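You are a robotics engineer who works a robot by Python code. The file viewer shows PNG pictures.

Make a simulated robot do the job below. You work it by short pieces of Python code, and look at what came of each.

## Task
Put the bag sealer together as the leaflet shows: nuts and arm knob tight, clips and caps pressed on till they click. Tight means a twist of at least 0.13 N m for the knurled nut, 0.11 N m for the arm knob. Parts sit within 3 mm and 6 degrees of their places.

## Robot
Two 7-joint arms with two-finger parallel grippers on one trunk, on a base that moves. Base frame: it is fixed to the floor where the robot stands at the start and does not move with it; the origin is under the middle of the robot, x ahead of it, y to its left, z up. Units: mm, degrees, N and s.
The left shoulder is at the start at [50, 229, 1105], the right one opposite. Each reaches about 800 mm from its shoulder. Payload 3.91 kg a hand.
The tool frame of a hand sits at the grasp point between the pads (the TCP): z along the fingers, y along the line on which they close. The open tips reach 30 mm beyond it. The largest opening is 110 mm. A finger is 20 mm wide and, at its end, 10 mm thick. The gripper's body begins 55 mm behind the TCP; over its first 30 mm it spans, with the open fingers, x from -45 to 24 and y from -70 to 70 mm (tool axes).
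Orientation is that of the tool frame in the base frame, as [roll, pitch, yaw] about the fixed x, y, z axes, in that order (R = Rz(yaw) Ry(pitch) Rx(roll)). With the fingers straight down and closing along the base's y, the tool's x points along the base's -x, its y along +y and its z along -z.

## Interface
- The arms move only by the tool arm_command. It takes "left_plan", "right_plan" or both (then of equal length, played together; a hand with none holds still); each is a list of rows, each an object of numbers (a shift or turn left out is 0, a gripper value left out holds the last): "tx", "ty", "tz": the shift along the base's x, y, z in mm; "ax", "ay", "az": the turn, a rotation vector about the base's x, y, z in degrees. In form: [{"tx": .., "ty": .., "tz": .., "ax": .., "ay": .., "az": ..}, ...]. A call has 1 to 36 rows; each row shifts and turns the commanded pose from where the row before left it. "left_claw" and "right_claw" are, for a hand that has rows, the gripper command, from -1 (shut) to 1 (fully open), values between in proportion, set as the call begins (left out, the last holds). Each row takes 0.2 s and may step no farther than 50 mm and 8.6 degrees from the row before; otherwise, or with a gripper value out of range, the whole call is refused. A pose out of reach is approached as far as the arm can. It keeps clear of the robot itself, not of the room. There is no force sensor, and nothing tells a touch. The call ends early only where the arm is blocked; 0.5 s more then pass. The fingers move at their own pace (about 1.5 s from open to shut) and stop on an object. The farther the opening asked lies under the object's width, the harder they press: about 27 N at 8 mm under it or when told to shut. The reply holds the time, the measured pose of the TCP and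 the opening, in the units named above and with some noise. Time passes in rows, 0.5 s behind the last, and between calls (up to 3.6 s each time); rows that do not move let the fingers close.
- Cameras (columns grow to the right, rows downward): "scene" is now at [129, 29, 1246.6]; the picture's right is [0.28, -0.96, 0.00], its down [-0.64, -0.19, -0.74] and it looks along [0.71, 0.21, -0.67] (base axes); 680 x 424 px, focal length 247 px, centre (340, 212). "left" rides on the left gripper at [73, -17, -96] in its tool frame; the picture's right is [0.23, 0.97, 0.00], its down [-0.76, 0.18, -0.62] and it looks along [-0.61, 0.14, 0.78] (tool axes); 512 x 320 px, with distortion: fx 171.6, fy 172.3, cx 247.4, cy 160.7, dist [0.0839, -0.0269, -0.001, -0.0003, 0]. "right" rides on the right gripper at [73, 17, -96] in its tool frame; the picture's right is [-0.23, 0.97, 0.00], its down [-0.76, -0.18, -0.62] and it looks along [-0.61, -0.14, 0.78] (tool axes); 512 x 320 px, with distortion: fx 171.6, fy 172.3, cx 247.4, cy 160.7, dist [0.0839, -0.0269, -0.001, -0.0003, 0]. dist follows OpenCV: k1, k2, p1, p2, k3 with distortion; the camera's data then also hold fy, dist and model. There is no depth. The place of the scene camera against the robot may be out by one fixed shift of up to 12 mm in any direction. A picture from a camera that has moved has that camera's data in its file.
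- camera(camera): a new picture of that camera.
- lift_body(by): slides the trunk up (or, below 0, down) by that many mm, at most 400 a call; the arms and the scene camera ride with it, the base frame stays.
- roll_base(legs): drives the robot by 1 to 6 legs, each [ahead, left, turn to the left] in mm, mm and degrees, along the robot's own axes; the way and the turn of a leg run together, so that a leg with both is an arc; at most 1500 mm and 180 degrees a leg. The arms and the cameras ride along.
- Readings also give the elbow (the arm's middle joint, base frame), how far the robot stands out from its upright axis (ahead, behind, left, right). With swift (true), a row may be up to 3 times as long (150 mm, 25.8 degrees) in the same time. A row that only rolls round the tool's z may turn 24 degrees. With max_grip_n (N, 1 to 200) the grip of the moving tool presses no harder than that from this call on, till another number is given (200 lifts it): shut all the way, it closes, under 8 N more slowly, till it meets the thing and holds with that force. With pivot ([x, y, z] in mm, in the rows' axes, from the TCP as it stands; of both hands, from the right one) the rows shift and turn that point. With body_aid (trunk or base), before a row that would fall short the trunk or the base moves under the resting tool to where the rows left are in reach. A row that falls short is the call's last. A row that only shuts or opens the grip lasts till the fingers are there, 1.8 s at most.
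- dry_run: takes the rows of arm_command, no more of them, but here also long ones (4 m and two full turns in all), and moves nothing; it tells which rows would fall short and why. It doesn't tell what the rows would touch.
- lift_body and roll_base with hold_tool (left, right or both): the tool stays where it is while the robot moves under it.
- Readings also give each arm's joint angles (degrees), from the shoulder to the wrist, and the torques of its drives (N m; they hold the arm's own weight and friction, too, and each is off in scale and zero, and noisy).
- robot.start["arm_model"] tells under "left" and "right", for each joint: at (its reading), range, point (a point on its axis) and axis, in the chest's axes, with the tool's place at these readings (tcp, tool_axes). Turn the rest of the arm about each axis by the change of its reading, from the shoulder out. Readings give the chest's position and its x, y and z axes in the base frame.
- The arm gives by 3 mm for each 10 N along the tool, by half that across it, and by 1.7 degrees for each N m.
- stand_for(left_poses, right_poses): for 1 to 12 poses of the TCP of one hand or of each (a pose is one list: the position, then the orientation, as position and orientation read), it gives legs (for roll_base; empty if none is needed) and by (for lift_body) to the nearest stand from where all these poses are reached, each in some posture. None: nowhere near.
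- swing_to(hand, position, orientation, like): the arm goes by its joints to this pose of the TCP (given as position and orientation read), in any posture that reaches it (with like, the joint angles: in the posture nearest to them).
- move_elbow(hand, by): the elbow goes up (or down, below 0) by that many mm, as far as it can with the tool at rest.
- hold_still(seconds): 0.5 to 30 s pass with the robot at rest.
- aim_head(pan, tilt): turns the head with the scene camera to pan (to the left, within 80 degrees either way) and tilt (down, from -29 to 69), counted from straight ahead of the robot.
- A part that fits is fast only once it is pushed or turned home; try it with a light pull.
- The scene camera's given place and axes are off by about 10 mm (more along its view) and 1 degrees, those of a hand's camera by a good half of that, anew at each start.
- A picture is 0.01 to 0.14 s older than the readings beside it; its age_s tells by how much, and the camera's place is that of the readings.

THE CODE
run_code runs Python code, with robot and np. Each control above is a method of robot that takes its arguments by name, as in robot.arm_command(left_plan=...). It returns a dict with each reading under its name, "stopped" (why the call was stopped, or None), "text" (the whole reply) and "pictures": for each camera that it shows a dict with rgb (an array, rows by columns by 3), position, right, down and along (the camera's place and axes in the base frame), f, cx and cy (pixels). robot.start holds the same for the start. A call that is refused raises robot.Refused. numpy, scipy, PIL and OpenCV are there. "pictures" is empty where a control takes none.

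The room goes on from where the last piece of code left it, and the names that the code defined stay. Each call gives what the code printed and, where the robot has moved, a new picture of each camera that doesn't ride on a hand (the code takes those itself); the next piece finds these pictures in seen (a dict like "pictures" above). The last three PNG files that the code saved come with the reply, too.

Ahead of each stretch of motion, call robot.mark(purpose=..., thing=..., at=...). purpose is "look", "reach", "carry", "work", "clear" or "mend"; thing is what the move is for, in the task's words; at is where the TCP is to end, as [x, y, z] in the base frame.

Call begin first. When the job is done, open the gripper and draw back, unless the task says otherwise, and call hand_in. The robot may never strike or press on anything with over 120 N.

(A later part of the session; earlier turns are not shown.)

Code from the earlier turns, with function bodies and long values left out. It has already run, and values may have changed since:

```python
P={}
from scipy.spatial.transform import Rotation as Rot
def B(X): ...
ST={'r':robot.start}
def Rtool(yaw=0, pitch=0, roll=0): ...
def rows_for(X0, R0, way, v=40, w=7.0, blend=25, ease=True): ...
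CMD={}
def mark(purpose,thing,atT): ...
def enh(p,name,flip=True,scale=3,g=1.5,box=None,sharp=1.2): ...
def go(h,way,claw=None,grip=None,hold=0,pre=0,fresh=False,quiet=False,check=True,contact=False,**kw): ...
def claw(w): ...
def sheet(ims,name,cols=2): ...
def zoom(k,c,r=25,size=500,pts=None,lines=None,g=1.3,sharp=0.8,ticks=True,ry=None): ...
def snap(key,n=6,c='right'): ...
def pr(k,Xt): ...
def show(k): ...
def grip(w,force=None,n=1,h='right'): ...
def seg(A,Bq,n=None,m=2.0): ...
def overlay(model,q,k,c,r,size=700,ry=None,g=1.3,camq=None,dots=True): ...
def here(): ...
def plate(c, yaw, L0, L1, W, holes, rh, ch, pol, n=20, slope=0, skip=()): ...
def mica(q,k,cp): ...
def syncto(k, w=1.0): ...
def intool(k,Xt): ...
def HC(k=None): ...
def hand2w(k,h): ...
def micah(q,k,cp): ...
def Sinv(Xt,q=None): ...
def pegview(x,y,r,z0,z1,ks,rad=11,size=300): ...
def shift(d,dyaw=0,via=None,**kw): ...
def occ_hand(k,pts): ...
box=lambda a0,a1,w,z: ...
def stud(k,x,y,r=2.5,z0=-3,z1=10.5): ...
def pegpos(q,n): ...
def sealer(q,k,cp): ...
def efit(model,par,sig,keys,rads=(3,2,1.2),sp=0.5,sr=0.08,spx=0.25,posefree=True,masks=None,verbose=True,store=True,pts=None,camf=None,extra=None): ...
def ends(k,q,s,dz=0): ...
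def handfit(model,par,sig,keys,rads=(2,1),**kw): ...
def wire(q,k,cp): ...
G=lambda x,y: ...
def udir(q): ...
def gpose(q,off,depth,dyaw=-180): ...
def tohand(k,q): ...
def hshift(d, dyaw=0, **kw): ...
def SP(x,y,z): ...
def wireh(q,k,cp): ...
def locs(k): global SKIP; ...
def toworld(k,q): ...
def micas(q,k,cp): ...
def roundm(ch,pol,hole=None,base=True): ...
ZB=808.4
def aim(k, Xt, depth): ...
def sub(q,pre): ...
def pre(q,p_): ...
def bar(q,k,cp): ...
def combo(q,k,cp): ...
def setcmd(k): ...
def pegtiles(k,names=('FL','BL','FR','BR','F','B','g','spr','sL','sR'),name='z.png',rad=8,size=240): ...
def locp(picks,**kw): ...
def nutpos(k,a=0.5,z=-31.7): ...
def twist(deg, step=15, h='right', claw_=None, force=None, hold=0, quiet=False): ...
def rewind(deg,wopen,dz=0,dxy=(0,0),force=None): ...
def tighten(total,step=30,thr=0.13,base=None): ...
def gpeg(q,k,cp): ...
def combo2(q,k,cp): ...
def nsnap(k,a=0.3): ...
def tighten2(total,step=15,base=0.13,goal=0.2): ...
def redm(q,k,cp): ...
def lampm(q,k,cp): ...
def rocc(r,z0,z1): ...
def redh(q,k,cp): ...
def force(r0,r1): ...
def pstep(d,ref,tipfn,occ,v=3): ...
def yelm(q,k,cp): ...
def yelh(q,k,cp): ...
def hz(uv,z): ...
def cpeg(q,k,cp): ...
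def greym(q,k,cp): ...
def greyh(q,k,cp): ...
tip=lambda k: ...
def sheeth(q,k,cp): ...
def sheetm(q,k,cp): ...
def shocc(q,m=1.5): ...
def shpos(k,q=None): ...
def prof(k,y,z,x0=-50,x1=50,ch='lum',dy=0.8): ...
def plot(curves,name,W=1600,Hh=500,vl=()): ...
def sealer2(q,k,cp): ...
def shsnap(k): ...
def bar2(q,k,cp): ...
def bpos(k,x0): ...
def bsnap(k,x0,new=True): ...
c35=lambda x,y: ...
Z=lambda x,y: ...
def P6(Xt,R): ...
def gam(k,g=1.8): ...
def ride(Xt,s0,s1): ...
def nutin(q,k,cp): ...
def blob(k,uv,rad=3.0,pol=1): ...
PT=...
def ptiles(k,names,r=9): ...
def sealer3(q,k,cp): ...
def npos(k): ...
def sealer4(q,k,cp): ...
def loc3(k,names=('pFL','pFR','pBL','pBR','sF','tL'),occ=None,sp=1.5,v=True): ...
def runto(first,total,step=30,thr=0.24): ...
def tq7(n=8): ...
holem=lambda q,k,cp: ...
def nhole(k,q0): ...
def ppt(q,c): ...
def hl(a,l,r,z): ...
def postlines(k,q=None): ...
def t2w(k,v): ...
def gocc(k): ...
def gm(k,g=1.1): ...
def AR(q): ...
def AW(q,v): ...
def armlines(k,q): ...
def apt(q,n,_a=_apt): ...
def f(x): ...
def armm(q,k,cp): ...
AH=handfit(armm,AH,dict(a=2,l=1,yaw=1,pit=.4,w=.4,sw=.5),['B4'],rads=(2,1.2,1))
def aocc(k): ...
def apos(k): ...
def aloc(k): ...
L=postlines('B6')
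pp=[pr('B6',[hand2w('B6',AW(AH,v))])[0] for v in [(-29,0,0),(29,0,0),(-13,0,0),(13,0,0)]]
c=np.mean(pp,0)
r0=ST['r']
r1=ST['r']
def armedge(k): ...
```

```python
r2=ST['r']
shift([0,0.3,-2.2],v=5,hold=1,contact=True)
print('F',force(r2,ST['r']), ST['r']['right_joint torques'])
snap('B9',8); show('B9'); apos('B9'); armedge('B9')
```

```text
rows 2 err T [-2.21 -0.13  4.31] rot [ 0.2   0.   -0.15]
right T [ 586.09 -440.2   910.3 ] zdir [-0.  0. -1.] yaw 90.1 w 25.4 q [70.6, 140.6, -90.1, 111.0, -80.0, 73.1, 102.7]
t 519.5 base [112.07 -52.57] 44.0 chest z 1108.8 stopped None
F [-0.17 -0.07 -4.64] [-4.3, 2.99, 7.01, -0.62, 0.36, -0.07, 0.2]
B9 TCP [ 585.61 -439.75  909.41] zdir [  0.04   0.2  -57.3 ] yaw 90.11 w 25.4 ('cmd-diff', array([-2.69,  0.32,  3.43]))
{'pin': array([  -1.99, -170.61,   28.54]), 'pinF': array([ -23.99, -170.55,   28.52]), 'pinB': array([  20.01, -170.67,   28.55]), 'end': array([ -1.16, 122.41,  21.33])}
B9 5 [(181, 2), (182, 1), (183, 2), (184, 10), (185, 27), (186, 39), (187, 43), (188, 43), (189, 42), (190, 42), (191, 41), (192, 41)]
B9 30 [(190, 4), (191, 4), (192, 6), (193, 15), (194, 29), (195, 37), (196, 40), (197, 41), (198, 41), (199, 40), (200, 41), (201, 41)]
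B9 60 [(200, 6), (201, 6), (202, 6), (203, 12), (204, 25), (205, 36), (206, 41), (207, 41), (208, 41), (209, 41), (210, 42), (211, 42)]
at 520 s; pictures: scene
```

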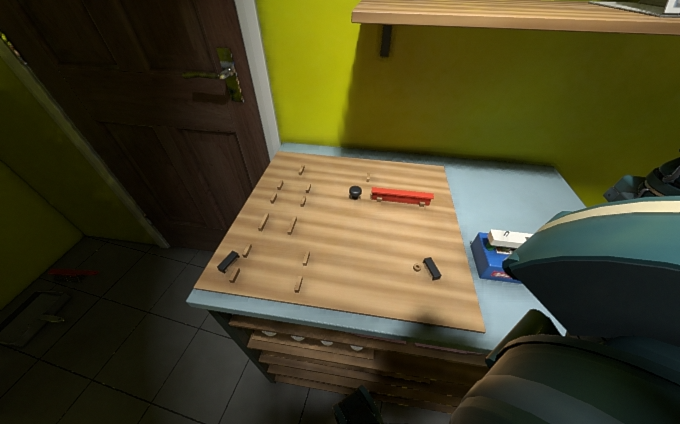

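```python
for k in ('B6','B7','B8','B9'):
    P[k].pop('dp',None)
    uv=pr(k,[SP(*PT['pFR']),SP(*PT['pBR'])]); print(k,uv.round(2).tolist(),blob(k,uv[0],2.5))
sheet([zoom(k,(265,112),40,800,pts=pr(k,[SP(*PT['pFR']),SP(*PT['pBR'])])) for k in('B8','B9')],'a.png')
print(PT)
```

```text
B6 [[276.08, 110.02], [220.7, 122.27]] [275.42 113.3 ]
B7 [[278.25, 114.51], [220.46, 127.6]] [280.93 116.89]
B8 [[279.14, 117.77], [219.74, 131.0]] [281.87 119.89]
B9 [[277.67, 119.16], [218.28, 132.25]] [279.46 122.09]
{'pFL': (-28, 60, 9), 'pFR': (-28, -60, 9), 'pBL': (28, 60, 9), 'pBR': (28, -60, 9), 'sF': (-28, 0, 16.2), 'tL': (0, 100, 9.5), 'g': (0, 124, 9)}
at 520 s; pictures: a.png
```

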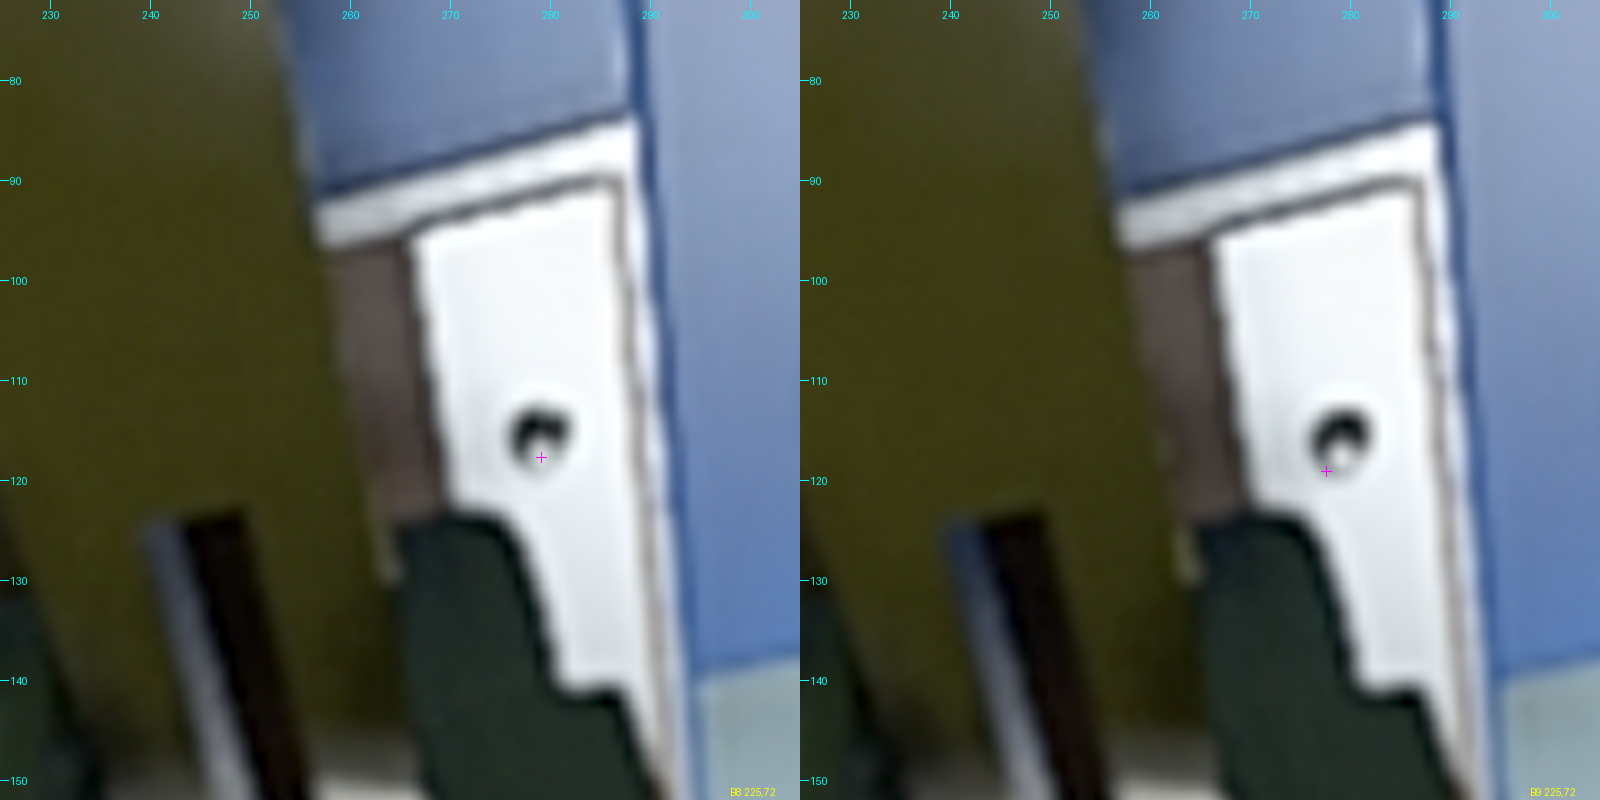

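```python
way=[(B([588.3,-440,945]),Rtool(90.3),70),(B([585,-436,985]),Rtool(135)),(B([580,-425,1000]),Rtool(190)),(B([575,-410,1000]),Rtool(240))]
X0,R0=CMD['right']
rows=rows_for(X0,R0,way); print(len(rows)); print(robot.dry_run(right_plan=rows[:36])['text'])
```

```text
24
every row is in reach
at 520 s; pictures: scene
```

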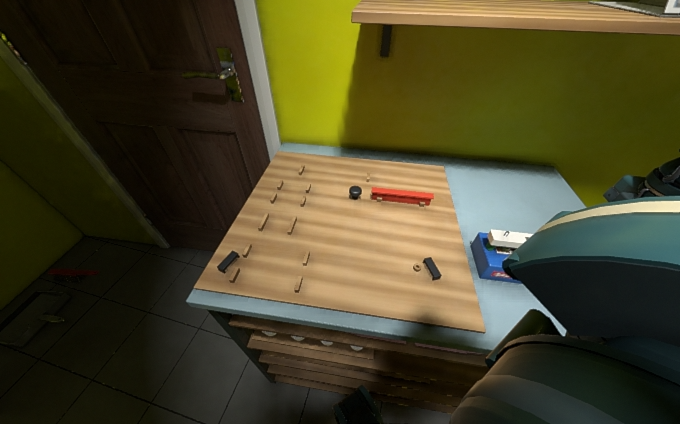

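```python
mark('clear','white arm',[575,-410,1000])
way=[(B([588.3,-439.5,945]),Rtool(90.3),22),(B([585,-436,985]),Rtool(135)),(B([580,-425,1000]),Rtool(190)),(B([575,-410,1000]),Rtool(240))]
go('right',way,claw=claw(66),pre=2,blend=8,w=8,hold=1)
snap('C1',8); show('C1'); enh(P['C1'],'a.png',False,3)
```

```text
rows 26 err T [-1.46  0.88  2.7 ] rot [ 0.07 -0.27 -0.3 ]
right T [ 573.54 -409.12 1002.7 ] zdir [ 0.  0. -1.] yaw -120.3 w 65.7 q [80.8, 142.1, -72.7, 116.1, -78.3, 96.8, -39.9]
t 525.5 base [112.11 -52.48] 44.0 chest z 1108.3 stopped None
C1 TCP [ 572.91 -408.66 1002.3 ] zdir [  0.27   0.1  -57.3 ] yaw -120.30 w 65.7 ('cmd-diff', array([-2.09,  1.34,  2.3 ]))
at 526 s; pictures: scene, a.png
```

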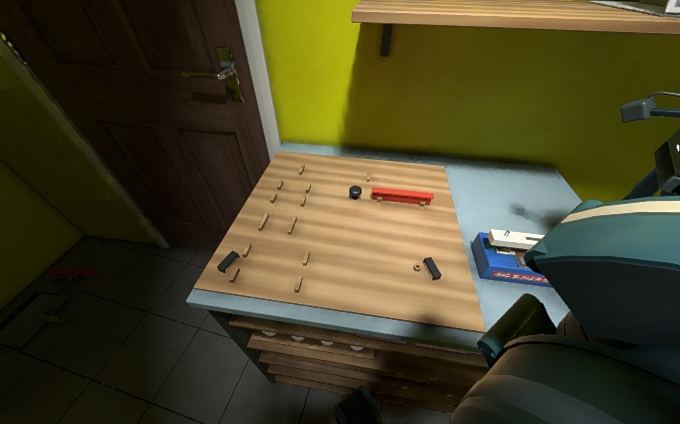

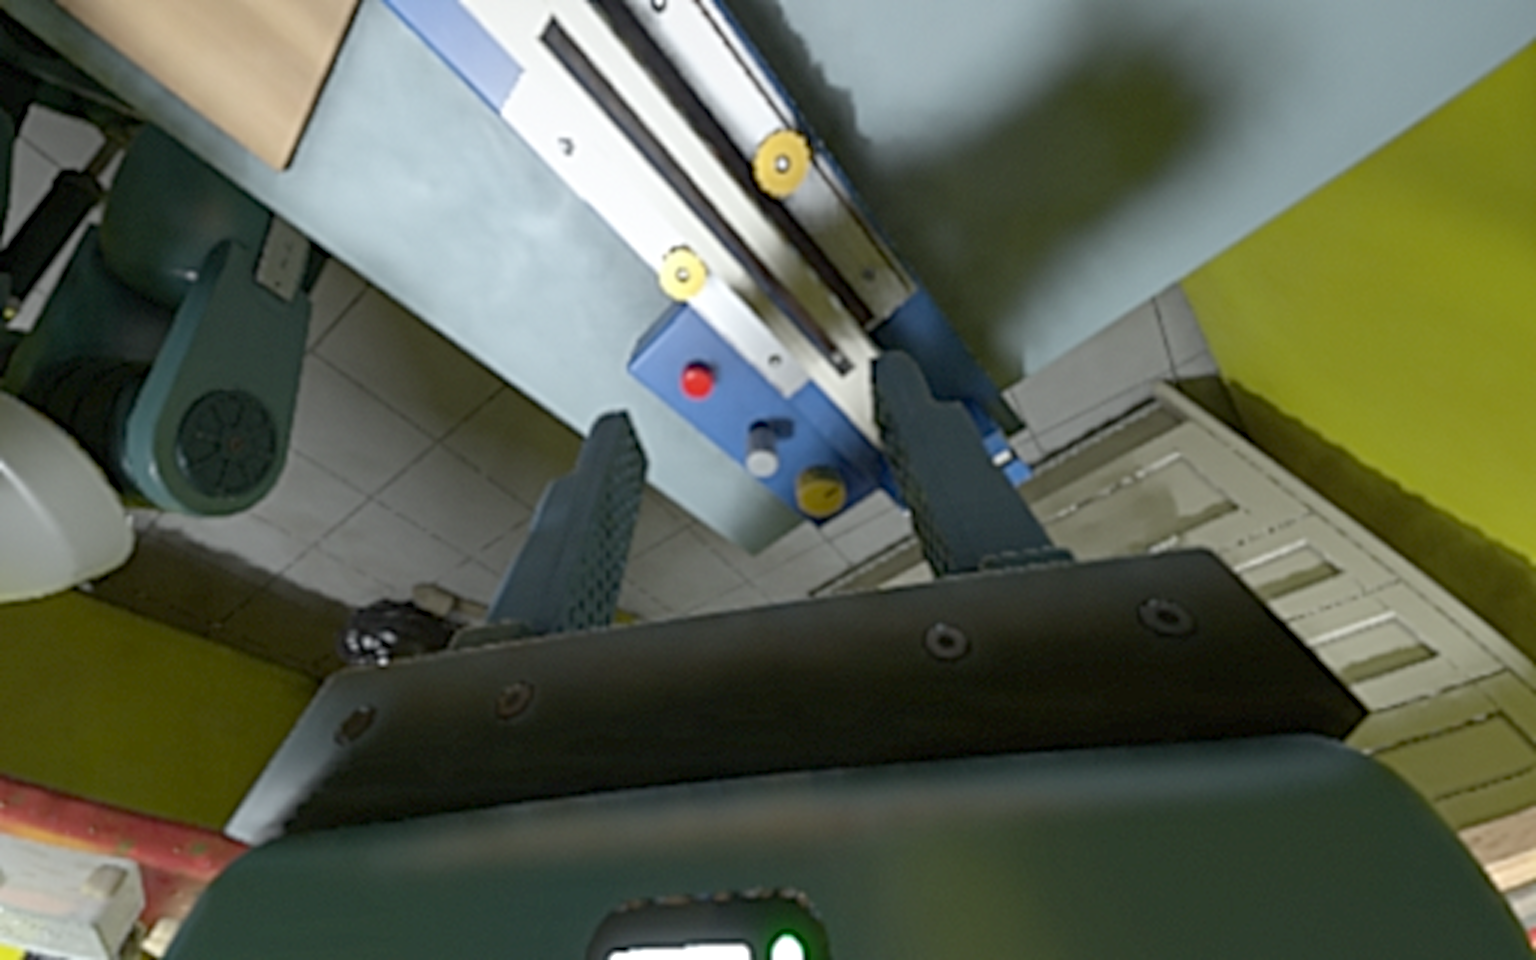

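```python
k='C1'
pts=[SP(*PT[n]) for n in('pFL','pFR','pBR','sF')]+[SP(28,0,16.2)]
sl=[SP(x,y,37) for x,y in((-3.8,-75),(3.8,-75),(3.8,75),(-3.8,75))]
L=postlines(k)+[pr(k,sl+sl[:1])]
sheet([zoom(k,(240,70),75,900,pts=pr(k,pts),lines=L),zoom(k,(330,150),25,900,lines=L)],'a.png')
sheet([zoom(kk,pr(kk,[[541,-152,815]])[0],35,600) for kk in('x5','y3','m1')]+[zoom(kk,pr(kk,[[497,262,815]])[0],35,600) for kk in('w1','w2')],'b.png',3)
```

```text
at 526 s; pictures: a.png, b.png
```

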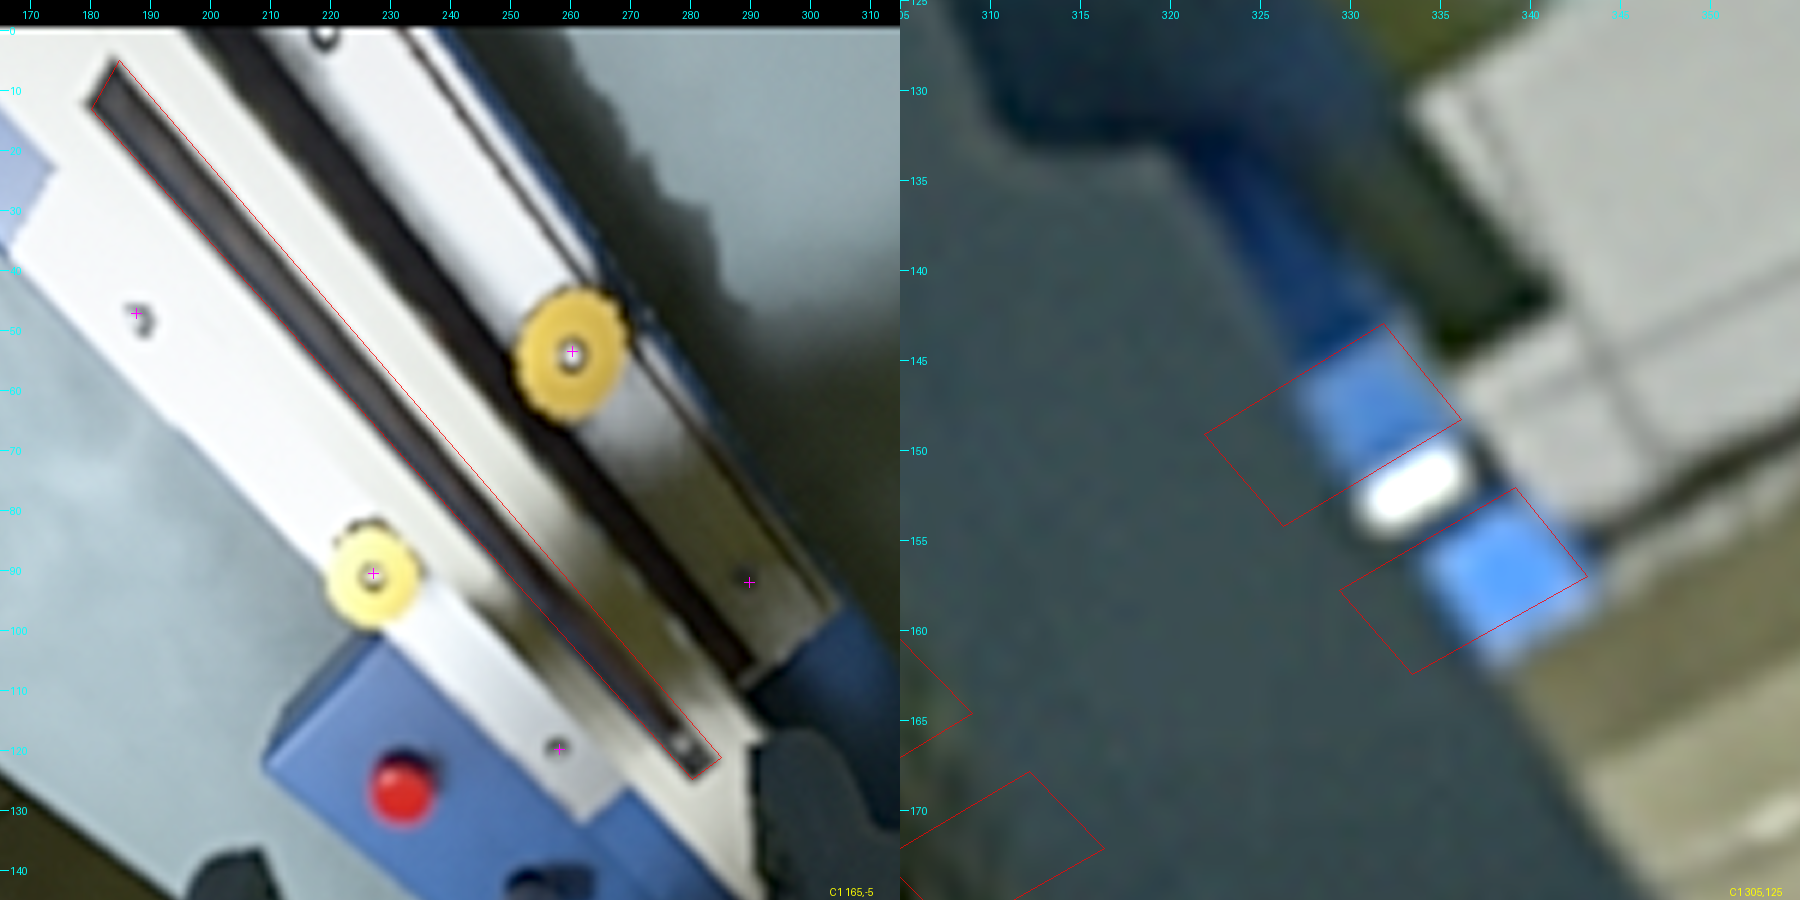

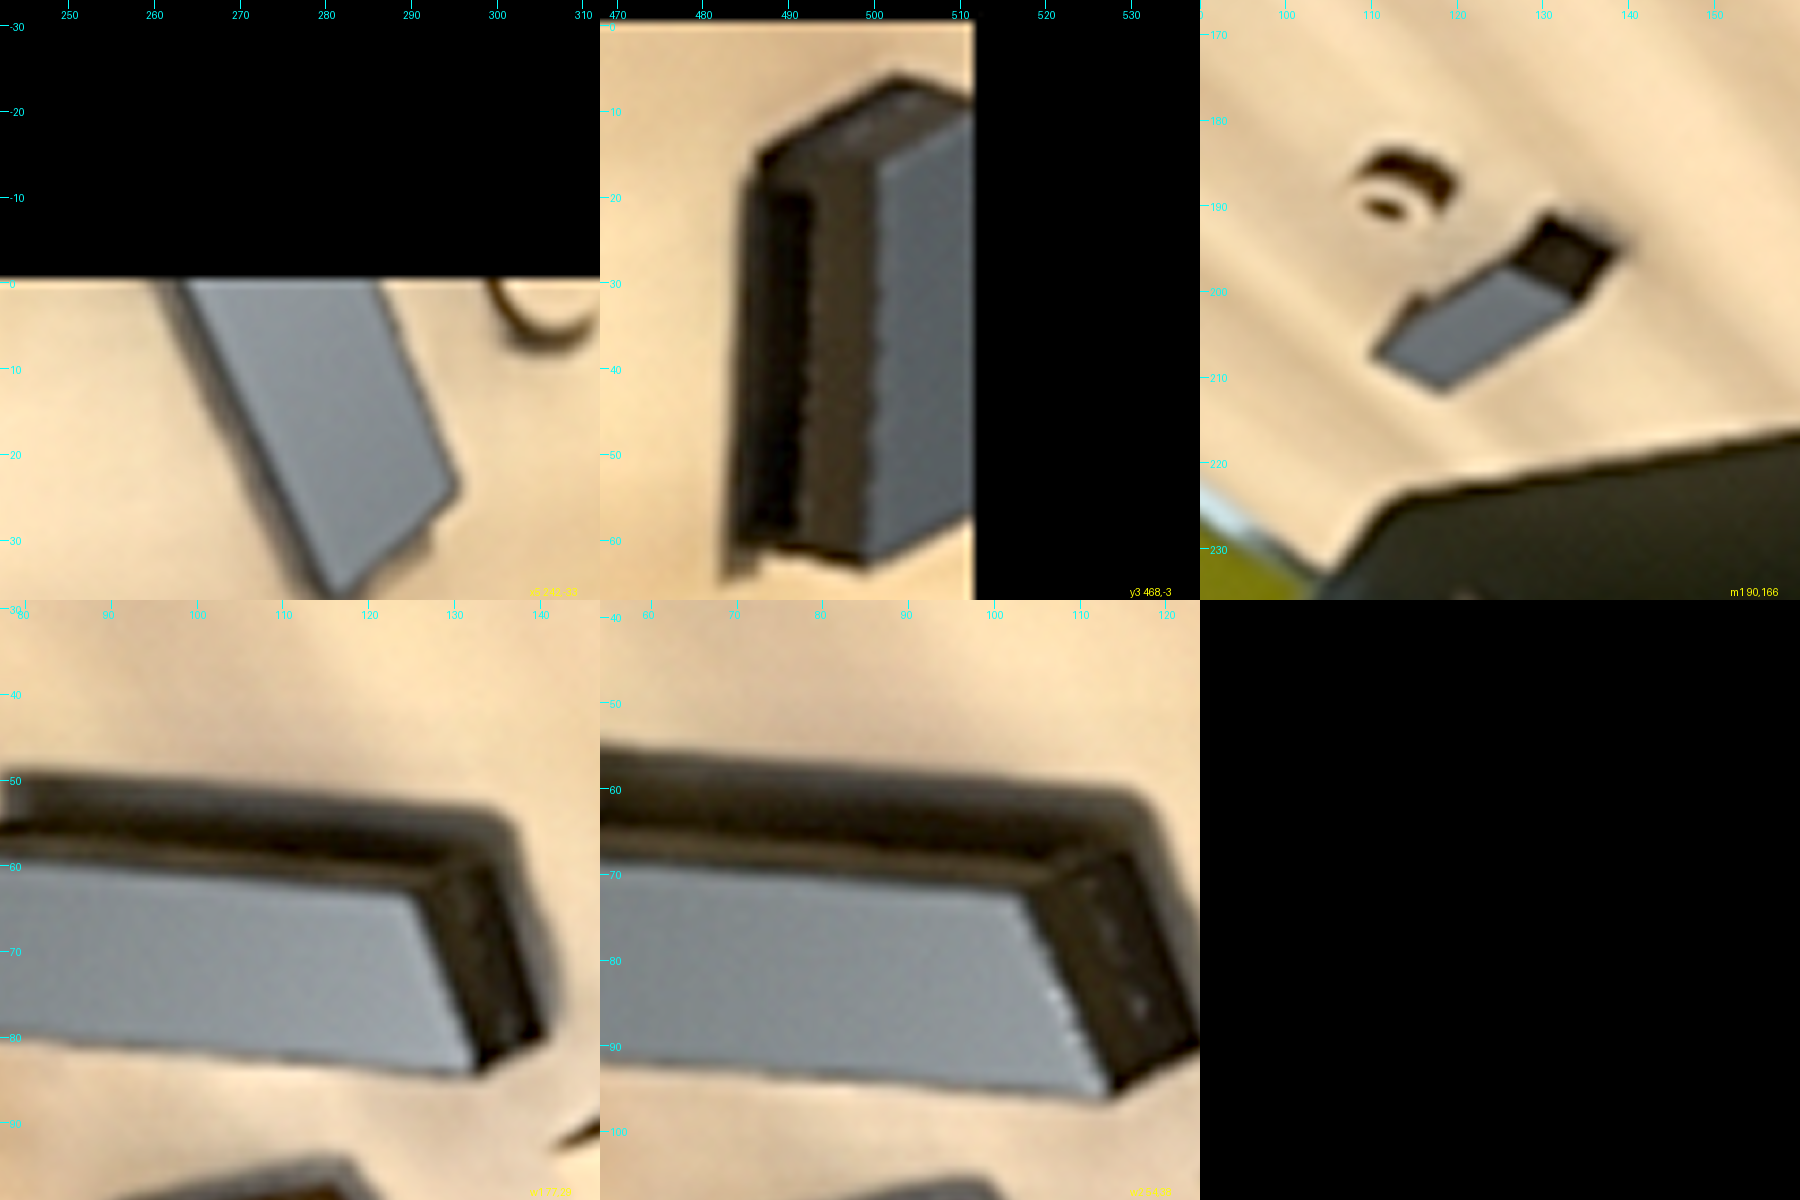

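```python
sheet([zoom(kk,pr(kk,[[497,262,815]])[0],60,900,ry=35) for kk in('w1','w2')],'b.png',1)
```

```text
at 526 s; pictures: b.png
```

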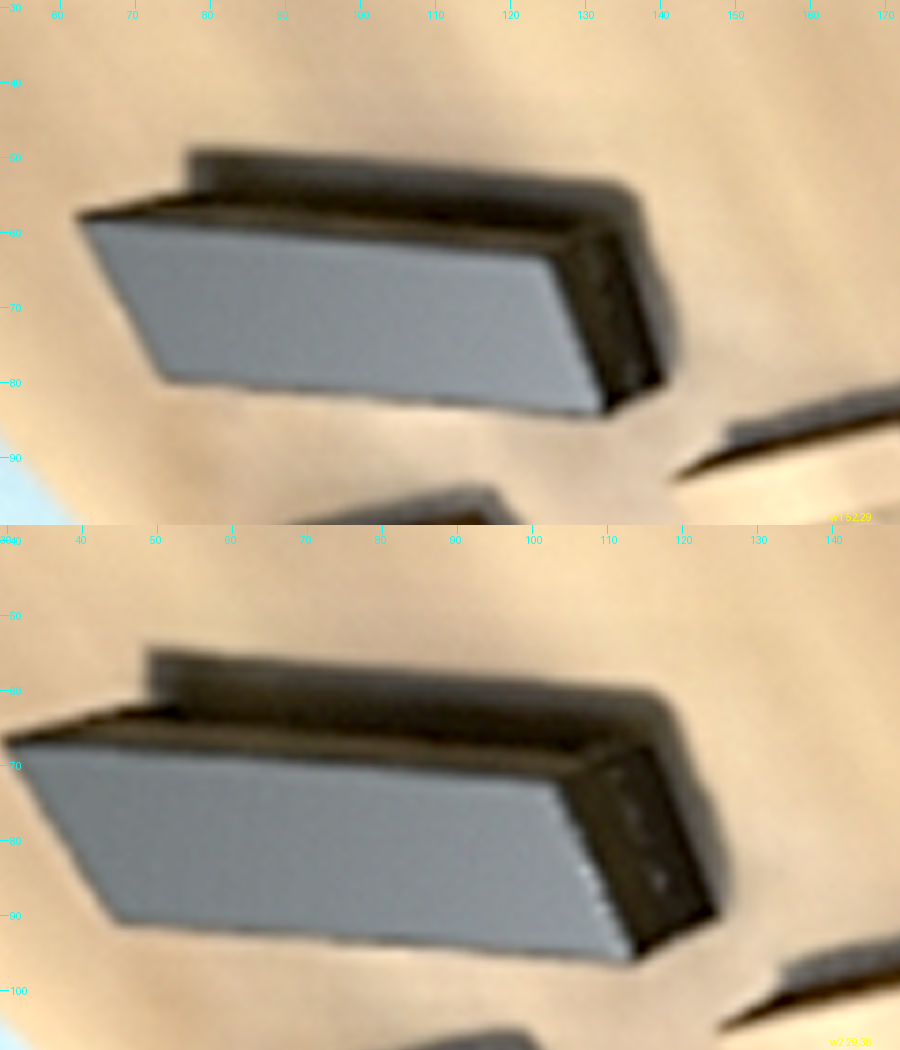

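```python
from scipy.optimize import least_squares
def CW(q,v):
    R=Rot.from_euler('ZYX',[q['yaw'],q.get('pit',0),q.get('rol',0)],degrees=True).as_matrix()
    return np.array([q['a'],q['l'],q['z']])+np.array(v,float)@R.T   # z = top face
def cpt(q,s):  # s: e.g. '+-t' : end, side, level
    return CW(q,[(1 if s[0]=='+' else -1)*q['L']/2,(1 if s[1]=='+' else -1)*q['W']/2,{'t':0,'b':-q['H'],'u':-q.get('tt',6)}[s[2]]])
def pfit(q,names,obs,fn=cpt,pri=None):
    def f(x):
        qq=dict(q); qq.update(zip(names,x)); r=[pr(k,[fn(qq,s)])[0]-np.array(uv) for k,s,uv in obs]
        return np.concatenate(r+([pri(qq)] if pri else []))
    s=least_squares(f,[q[n] for n in names]); qq=dict(q); qq.update(zip(names,s.x)); print({n:round(float(qq[n]),2) for n in qq},'res',s.fun.round(1)); return qq
for k in('w1','w2','m1','x5','y3'): show(k)
CL2=dict(a=497,l=262,z=822,yaw=-10,L=45,W=16,H=13)
for s in('++t','+-t','-+t','--t'): print(s,pr('w1',[cpt(CL2,s)]))
CL1=dict(a=541,l=-152,z=822,yaw=22,L=45,W=16,H=13)
for s in('++t','+-t','-+t','--t'): print(s,[pr(k,[cpt(CL1,s)])[0] for k in('m1','x5','y3')])
```

```text
w1 TCP [593.89 192.05 877.13] zdir [  0.06   0.05 -57.3 ] yaw -89.58 w 29.7 ('cmd-diff', array([-0.26, -1.25,  0.62]))
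w2 TCP [593.99 192.74 850.  ] zdir [  0.08   0.01 -57.3 ] yaw -89.62 w 29.7 ('cmd-diff', array([-0.46, -0.56, -0.3 ]))
m1 TCP [773.75 -46.06 902.01] zdir [ -0.07  -0.01 -57.3 ] yaw -90.00 w 25.0 ('cmd-diff', array([-1.25, -1.06,  2.01]))
x5 TCP [ 620.31 -194.48  924.69] zdir [ -0.24  -0.08 -57.3 ] yaw -0.29 w 18.5 
y3 TCP [ 559.95 -382.73  907.85] zdir [  0.    -0.02 -57.3 ] yaw 0.90 w 17.7 ('cmd-diff', array([ 1.23,  2.8 , -0.04]))
++t [[131.55  52.73]]
+-t [[141.57  76.88]]
-+t [[69.74 54.36]]
--t [[83.94 78.12]]
++t [array([125.77, 196.55]), array([297.94,  22.79]), array([517.46,  52.98])]
+-t [array([135.49, 201.87]), array([281.79,  36.39]), array([499.42,  62.18])]
-+t [array([108.83, 207.3 ]), array([272.75, -41.77]), array([515.04,   5.64])]
--t [array([118.59, 212.05]), array([254.99, -23.36]), array([501.83,  12.64])]
at 526 s; pictures: none, as the robot has not moved
```

```python
o2=[('w1','++t',(125.2,63.0)),('w1','+-t',(132.8,84.7)),('w1','-+t',(62.5,58.2)),('w1','--t',(74,79.7)),('w1','+-b',(140.7,79.8)),('w1','++b',(133.6,59.6)),
    ('w2','++t',(103,72.2)),('w2','+-t',(113.7,96.6)),('w2','-+t',(30,67)),('w2','--t',(44.8,90.8)),('w2','+-b',(124.6,89.7)),('w2','++b',(115.3,66.8))]
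CL2=pfit(CL2,['a','l','z','yaw','L','W','H'],o2,pri=lambda q:[(q['z']-q['H']-ZB)/0.7])
o1=[('m1','++t',(125.7,196.8)),('m1','+-t',(134,201.3)),('m1','-+t',(109.8,207.3)),('m1','--t',(118.2,212)),('m1','++b',(130.5,190.4)),('m1','+-b',(138.8,195.2)),
    ('x5','++t',(295.8,24)),('x5','+-t',(281.3,37.3)),('y3','+-t',(499.3,63.5)),('y3','--t',(500.5,17.3)),('y3','--b',(486,14.8)),('y3','-+b',(502.5,5.5)),('y3','--u',(492.6,19.3))]
CL1=dict(CL2,a=541,l=-152,yaw=22,tt=6)
CL1=pfit(CL1,['a','l','z','yaw','L','W','H'],o1[:-1],pri=lambda q:[(q['z']-q['H']-ZB)/0.7])
print([pr('y3',[CW(CL1,[-CL1['L']/2+t,-CL1['W']/2,-z])])[0].round(1).tolist() for t,z in((2,5),(3,6),(4,7),(3,8))])
```

```text
{'a': 488.49, 'l': 259.9, 'z': 821.81, 'yaw': -15.63, 'L': 43.94, 'W': 15.01, 'H': 13.58} res [ 0.  -0.2  0.1 -0.6  0.3 -0.5  0.5 -0.2  0.1 -0.1  0.5  0.  -0.1 -0.  -0.1 -0.4 -0.7  0.1  0.   0.7 -0.3  0.5 -0.1  0.9 -0.2]
{'a': 542.6, 'l': -152.69, 'z': 822.57, 'yaw': 23.34, 'L': 42.47, 'W': 15.18, 'H': 14.11, 'tt': 6.0} res [ 0.5  0.5  1.5  0.9  1.   0.4  1.9  0.1  0.7 -0.1  1.3 -0.   1.  -0.4  0.3 -0.4  0.3 -0.8  0.5 -0.6  0.4 -0.1  0.2 -0.1  0.1]
[[495.9, 18.2], [494.8, 19.2], [493.8, 20.2], [492.8, 18.9]]
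at 526 s; pictures: none, as the robot has not moved
```

```python
def toolx(yaw): return -np.array([np.cos(np.radians(yaw)),np.sin(np.radians(yaw)),0])
yw=CL1['yaw']-90; G=np.array([CL1['a'],CL1['l'],0])+4*toolx(yw)
mark('reach','black clip',G+[0,0,840.5])
go('right',[(B([549,-205,965]),Rtool(yw-8)),(B(G+[0,0,905]),Rtool(yw)),(B(G+[0,0,862]),Rtool(yw),25)],claw=claw(58),hold=1)
snap('C2',8); show('C2'); enh(P['C2'],'a.png',False,3)
def clipl(k,q): return [pr(k,[cpt(q,s) for s in('++t','+-t','--t','-+t','++t')]),pr(k,[cpt(q,s) for s in('++t','++b','-+b','-+t')])]
zoom('C2',pr('C2',[CW(CL1,[0,0,-5])])[0],50,1000,lines=clipl('C2',CL1),ry=35).save('b.png')
```

```text
rows 13 err T [-1.48  2.23  1.6 ] rot [-0.08  0.18 -0.34]
right T [ 539.54 -146.78  863.6 ] zdir [-0. -0. -1.] yaw -67.0 w 57.6 q [67.7, 102.1, -84.6, 141.1, -100.0, 76.3, -28.7]
t 528.3 base [112.07 -52.57] 44.0 chest z 1110.4 stopped None
C2 TCP [ 539.51 -147.4   863.11] zdir [ -0.15  -0.07 -57.3 ] yaw -66.94 w 57.6 ('cmd-diff', array([-1.51,  1.62,  1.11]))
at 528 s; pictures: scene, a.png, b.png
```

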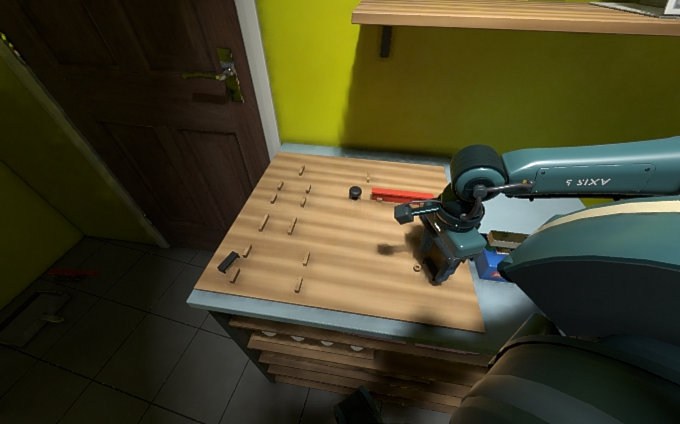

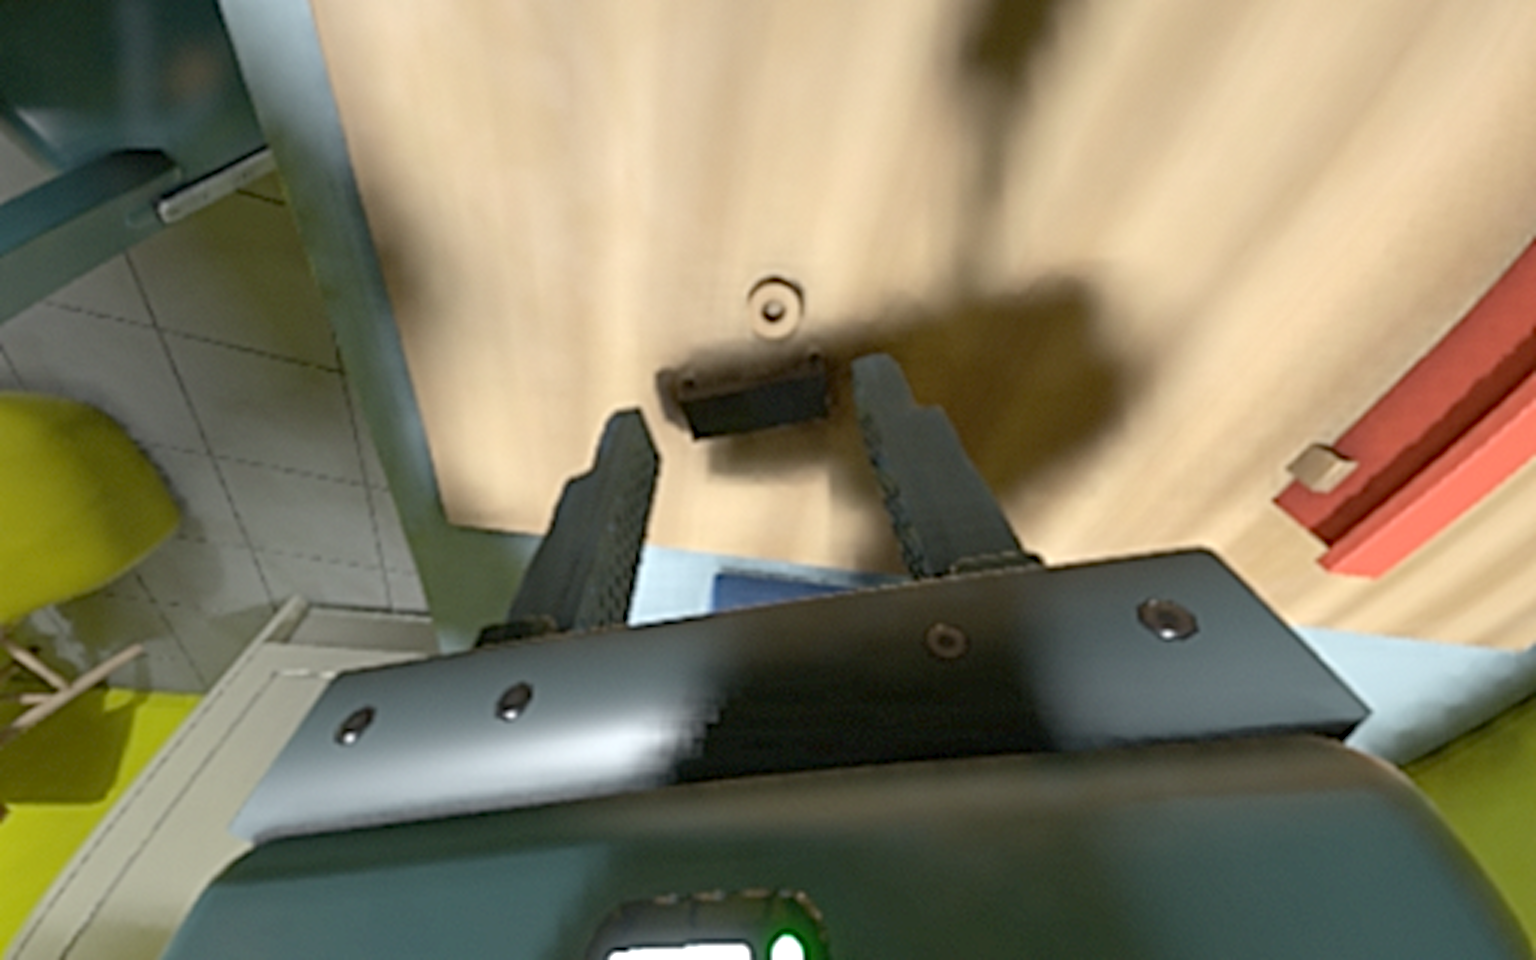

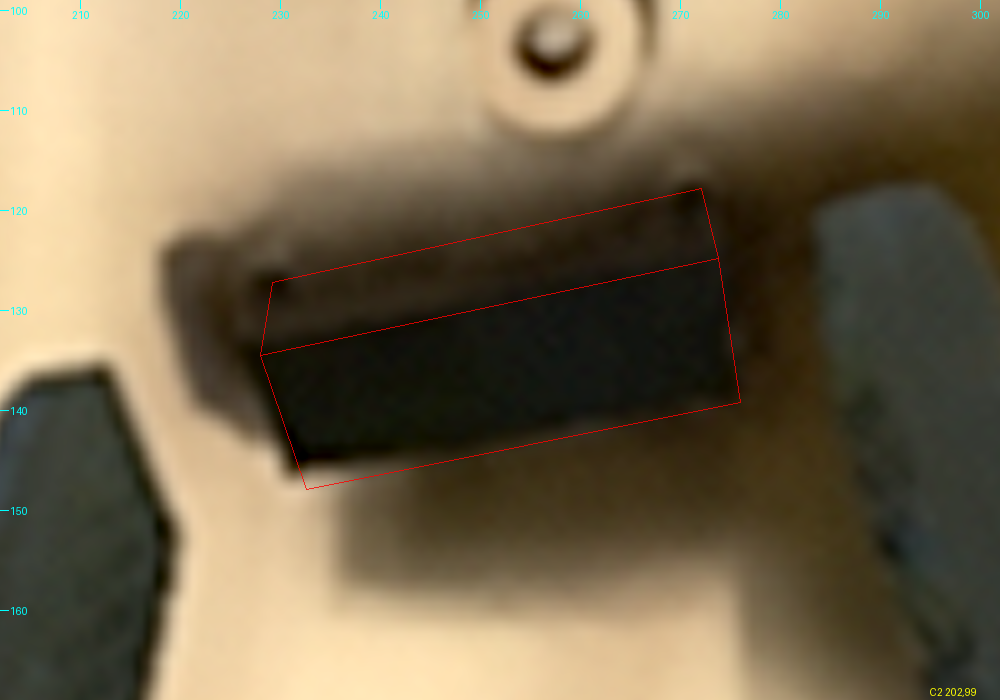

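```python
def clipm(q,k,cp):
    pt=lambda s:cpt(q,s); E=[]
    ch=P[k].get('cch',('r',-1))
    for a,b,n in(('--t','+-t',16),('+-t','++t',5),('++t','-+t',16),('-+t','--t',5)): E.append((seg(pt(a),pt(b),n,1.5),)+ch)
    return E
zoom('C2',(251,131),35,1000,ry=22,g=2.2).save('a.png')
q=efit(clipm,dict(CL1,a=541.7,l=-151.3,z=822.2,L=43,W=15),dict(a=3,l=3,yaw=3,L=2,W=1),['C2'],posefree=False,rads=(2,1))
overlay(clipm,q,'C2',(251,131),35,1000,ry=22,g=2.2).save('b.png')
print(intool('C2',CW(q,[0,0,0])))
```

```text
a=541.33(0.10) l=-152.21(0.07) yaw=22.38(0.25) L=43.83(0.21) W=15.29(0.11)
  C2 40 med 0.16 in 0.93 
[-5.13 -0.09 40.91]
at 528 s; pictures: a.png, b.png
```

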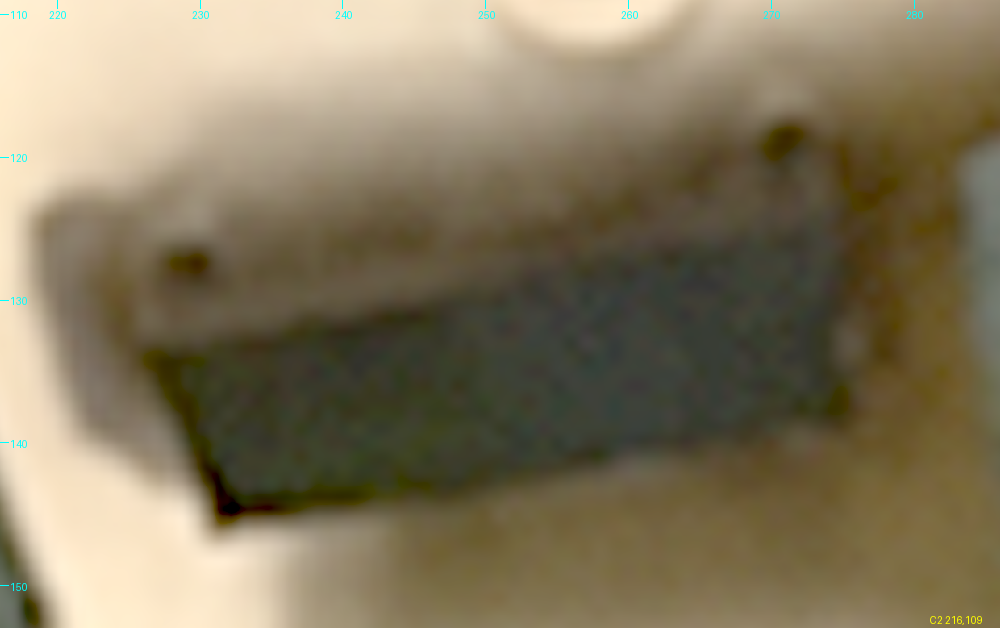

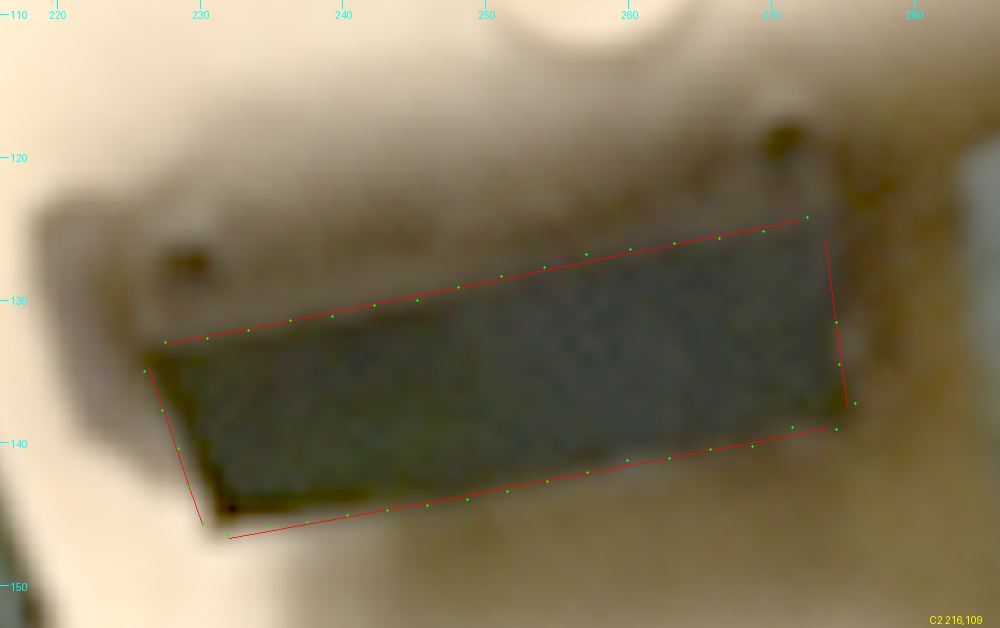

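```python
CL1=q
shift(list((-0.6*toolx(-67))[:2])+[-22.2],dyaw=-0.6,v=14,hold=1,claw=claw(52))
snap('C3',4); show('C3')
q3=efit(clipm,CL1,dict(a=3,l=3,yaw=3),['C3'],posefree=False,rads=(2,1)); print(intool('C3',CW(q3,[0,0,0])))
grip(0,200)
snap('C4',6); show('C4')
sheet([zoom(k,(252,140),50,800,g=2) for k in('C3','C4')],'a.png')
```

```text
rows 5 err T [-1.27  2.05  1.8 ] rot [-0.13  0.05 -0.14]
right T [ 539.99 -147.52  841.6 ] zdir [-0. -0. -1.] yaw -67.4 w 51.4 q [65.0, 100.7, -87.4, 139.8, -104.3, 72.6, -27.2]
t 529.3 base [112.07 -52.57] 44.0 chest z 1110.4 stopped None
C3 TCP [ 540.07 -148.09  841.45] zdir [ -0.    -0.12 -57.3 ] yaw -67.41 w 51.4 ('cmd-diff', array([-1.19,  1.48,  1.65]))
a=542.10(0.12) l=-152.47(0.07) yaw=22.43(0.26)
  C3 36 med 0.17 in 0.94 
[-4.79  0.21 19.26]
w 44.2 t 530.5 tq [3.06, 4.37, 6.25, -0.12, 0.08, 0.03, 0.12] None
C4 TCP [ 540.11 -148.    841.45] zdir [  0.    -0.12 -57.3 ] yaw -67.42 w 44.2 ('cmd-diff', array([-1.15,  1.57,  1.65]))
at 531 s; pictures: scene, a.png
```

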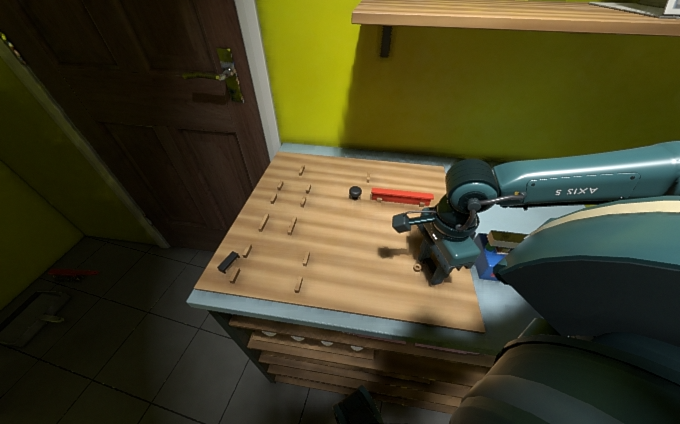

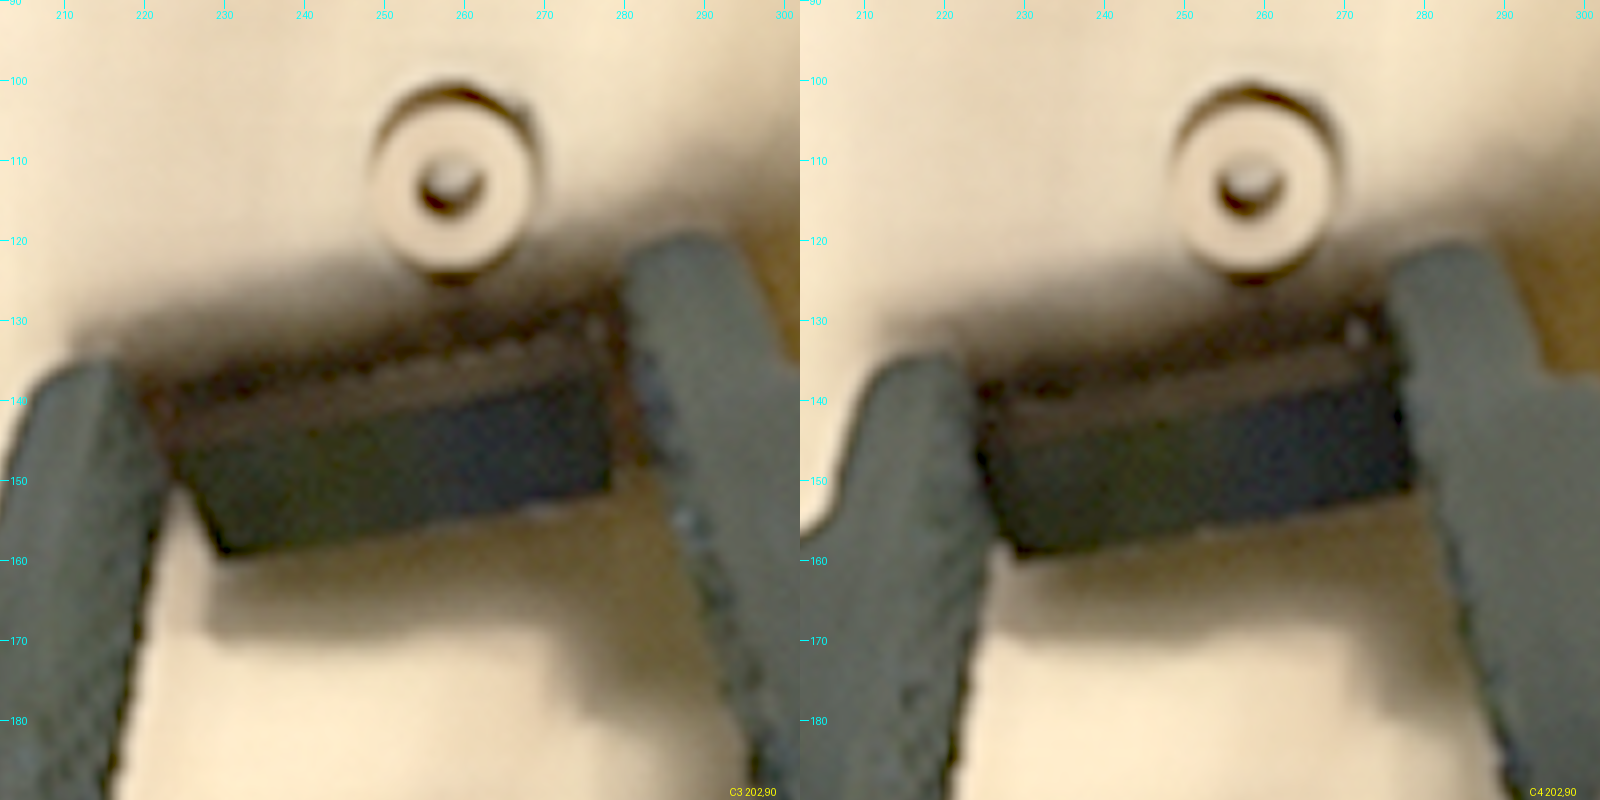

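```python
CH=dict(x=-4.8,y=0.0,top=19.25,bot=33.05)
tgt=SP(22.9+4.8,-168.9,33.3+33.05+10)-np.array([-1.3,1.8,1.5]); print(tgt)
mark('carry','black clip',tgt+[0,0,-16])
h=here()
way=[(B(h+[0,0,45]),None,30),(B([560,-230,975]),Rtool(-95)),(B([600,-440,975]),Rtool(-150)),(B(tgt+[0,0,28]),Rtool(-179.2)),(B(tgt),Rtool(-179.2),18)]
go('right',way,hold=1,blend=15)
snap('C5',8); show('C5'); enh(P['C5'],'a.png',False,3)
zoom('C5',(250,130),55,1100,lines=postlines('C5'),ry=42,g=1.7).save('b.png')
```

```text
[ 617.52 -553.63  930.14]
rows 22 err T [-1.85  1.15  1.96] rot [-0.3 -0.1 -0.2]
right T [ 615.67 -552.48  932.1 ] zdir [ 0.   -0.01 -1.  ] yaw -179.4 w 44.2 q [80.1, 135.7, -88.3, 84.3, -82.7, 85.4, -8.2]
t 535.1 base [112.11 -52.48] 44.0 chest z 1106.6 stopped None
C5 TCP [ 614.52 -552.44  931.44] zdir [  0.08  -0.34 -57.3 ] yaw -179.39 w 44.2 ('cmd-diff', array([-3.01,  1.19,  1.3 ]))
at 535 s; pictures: scene, a.png, b.png
```

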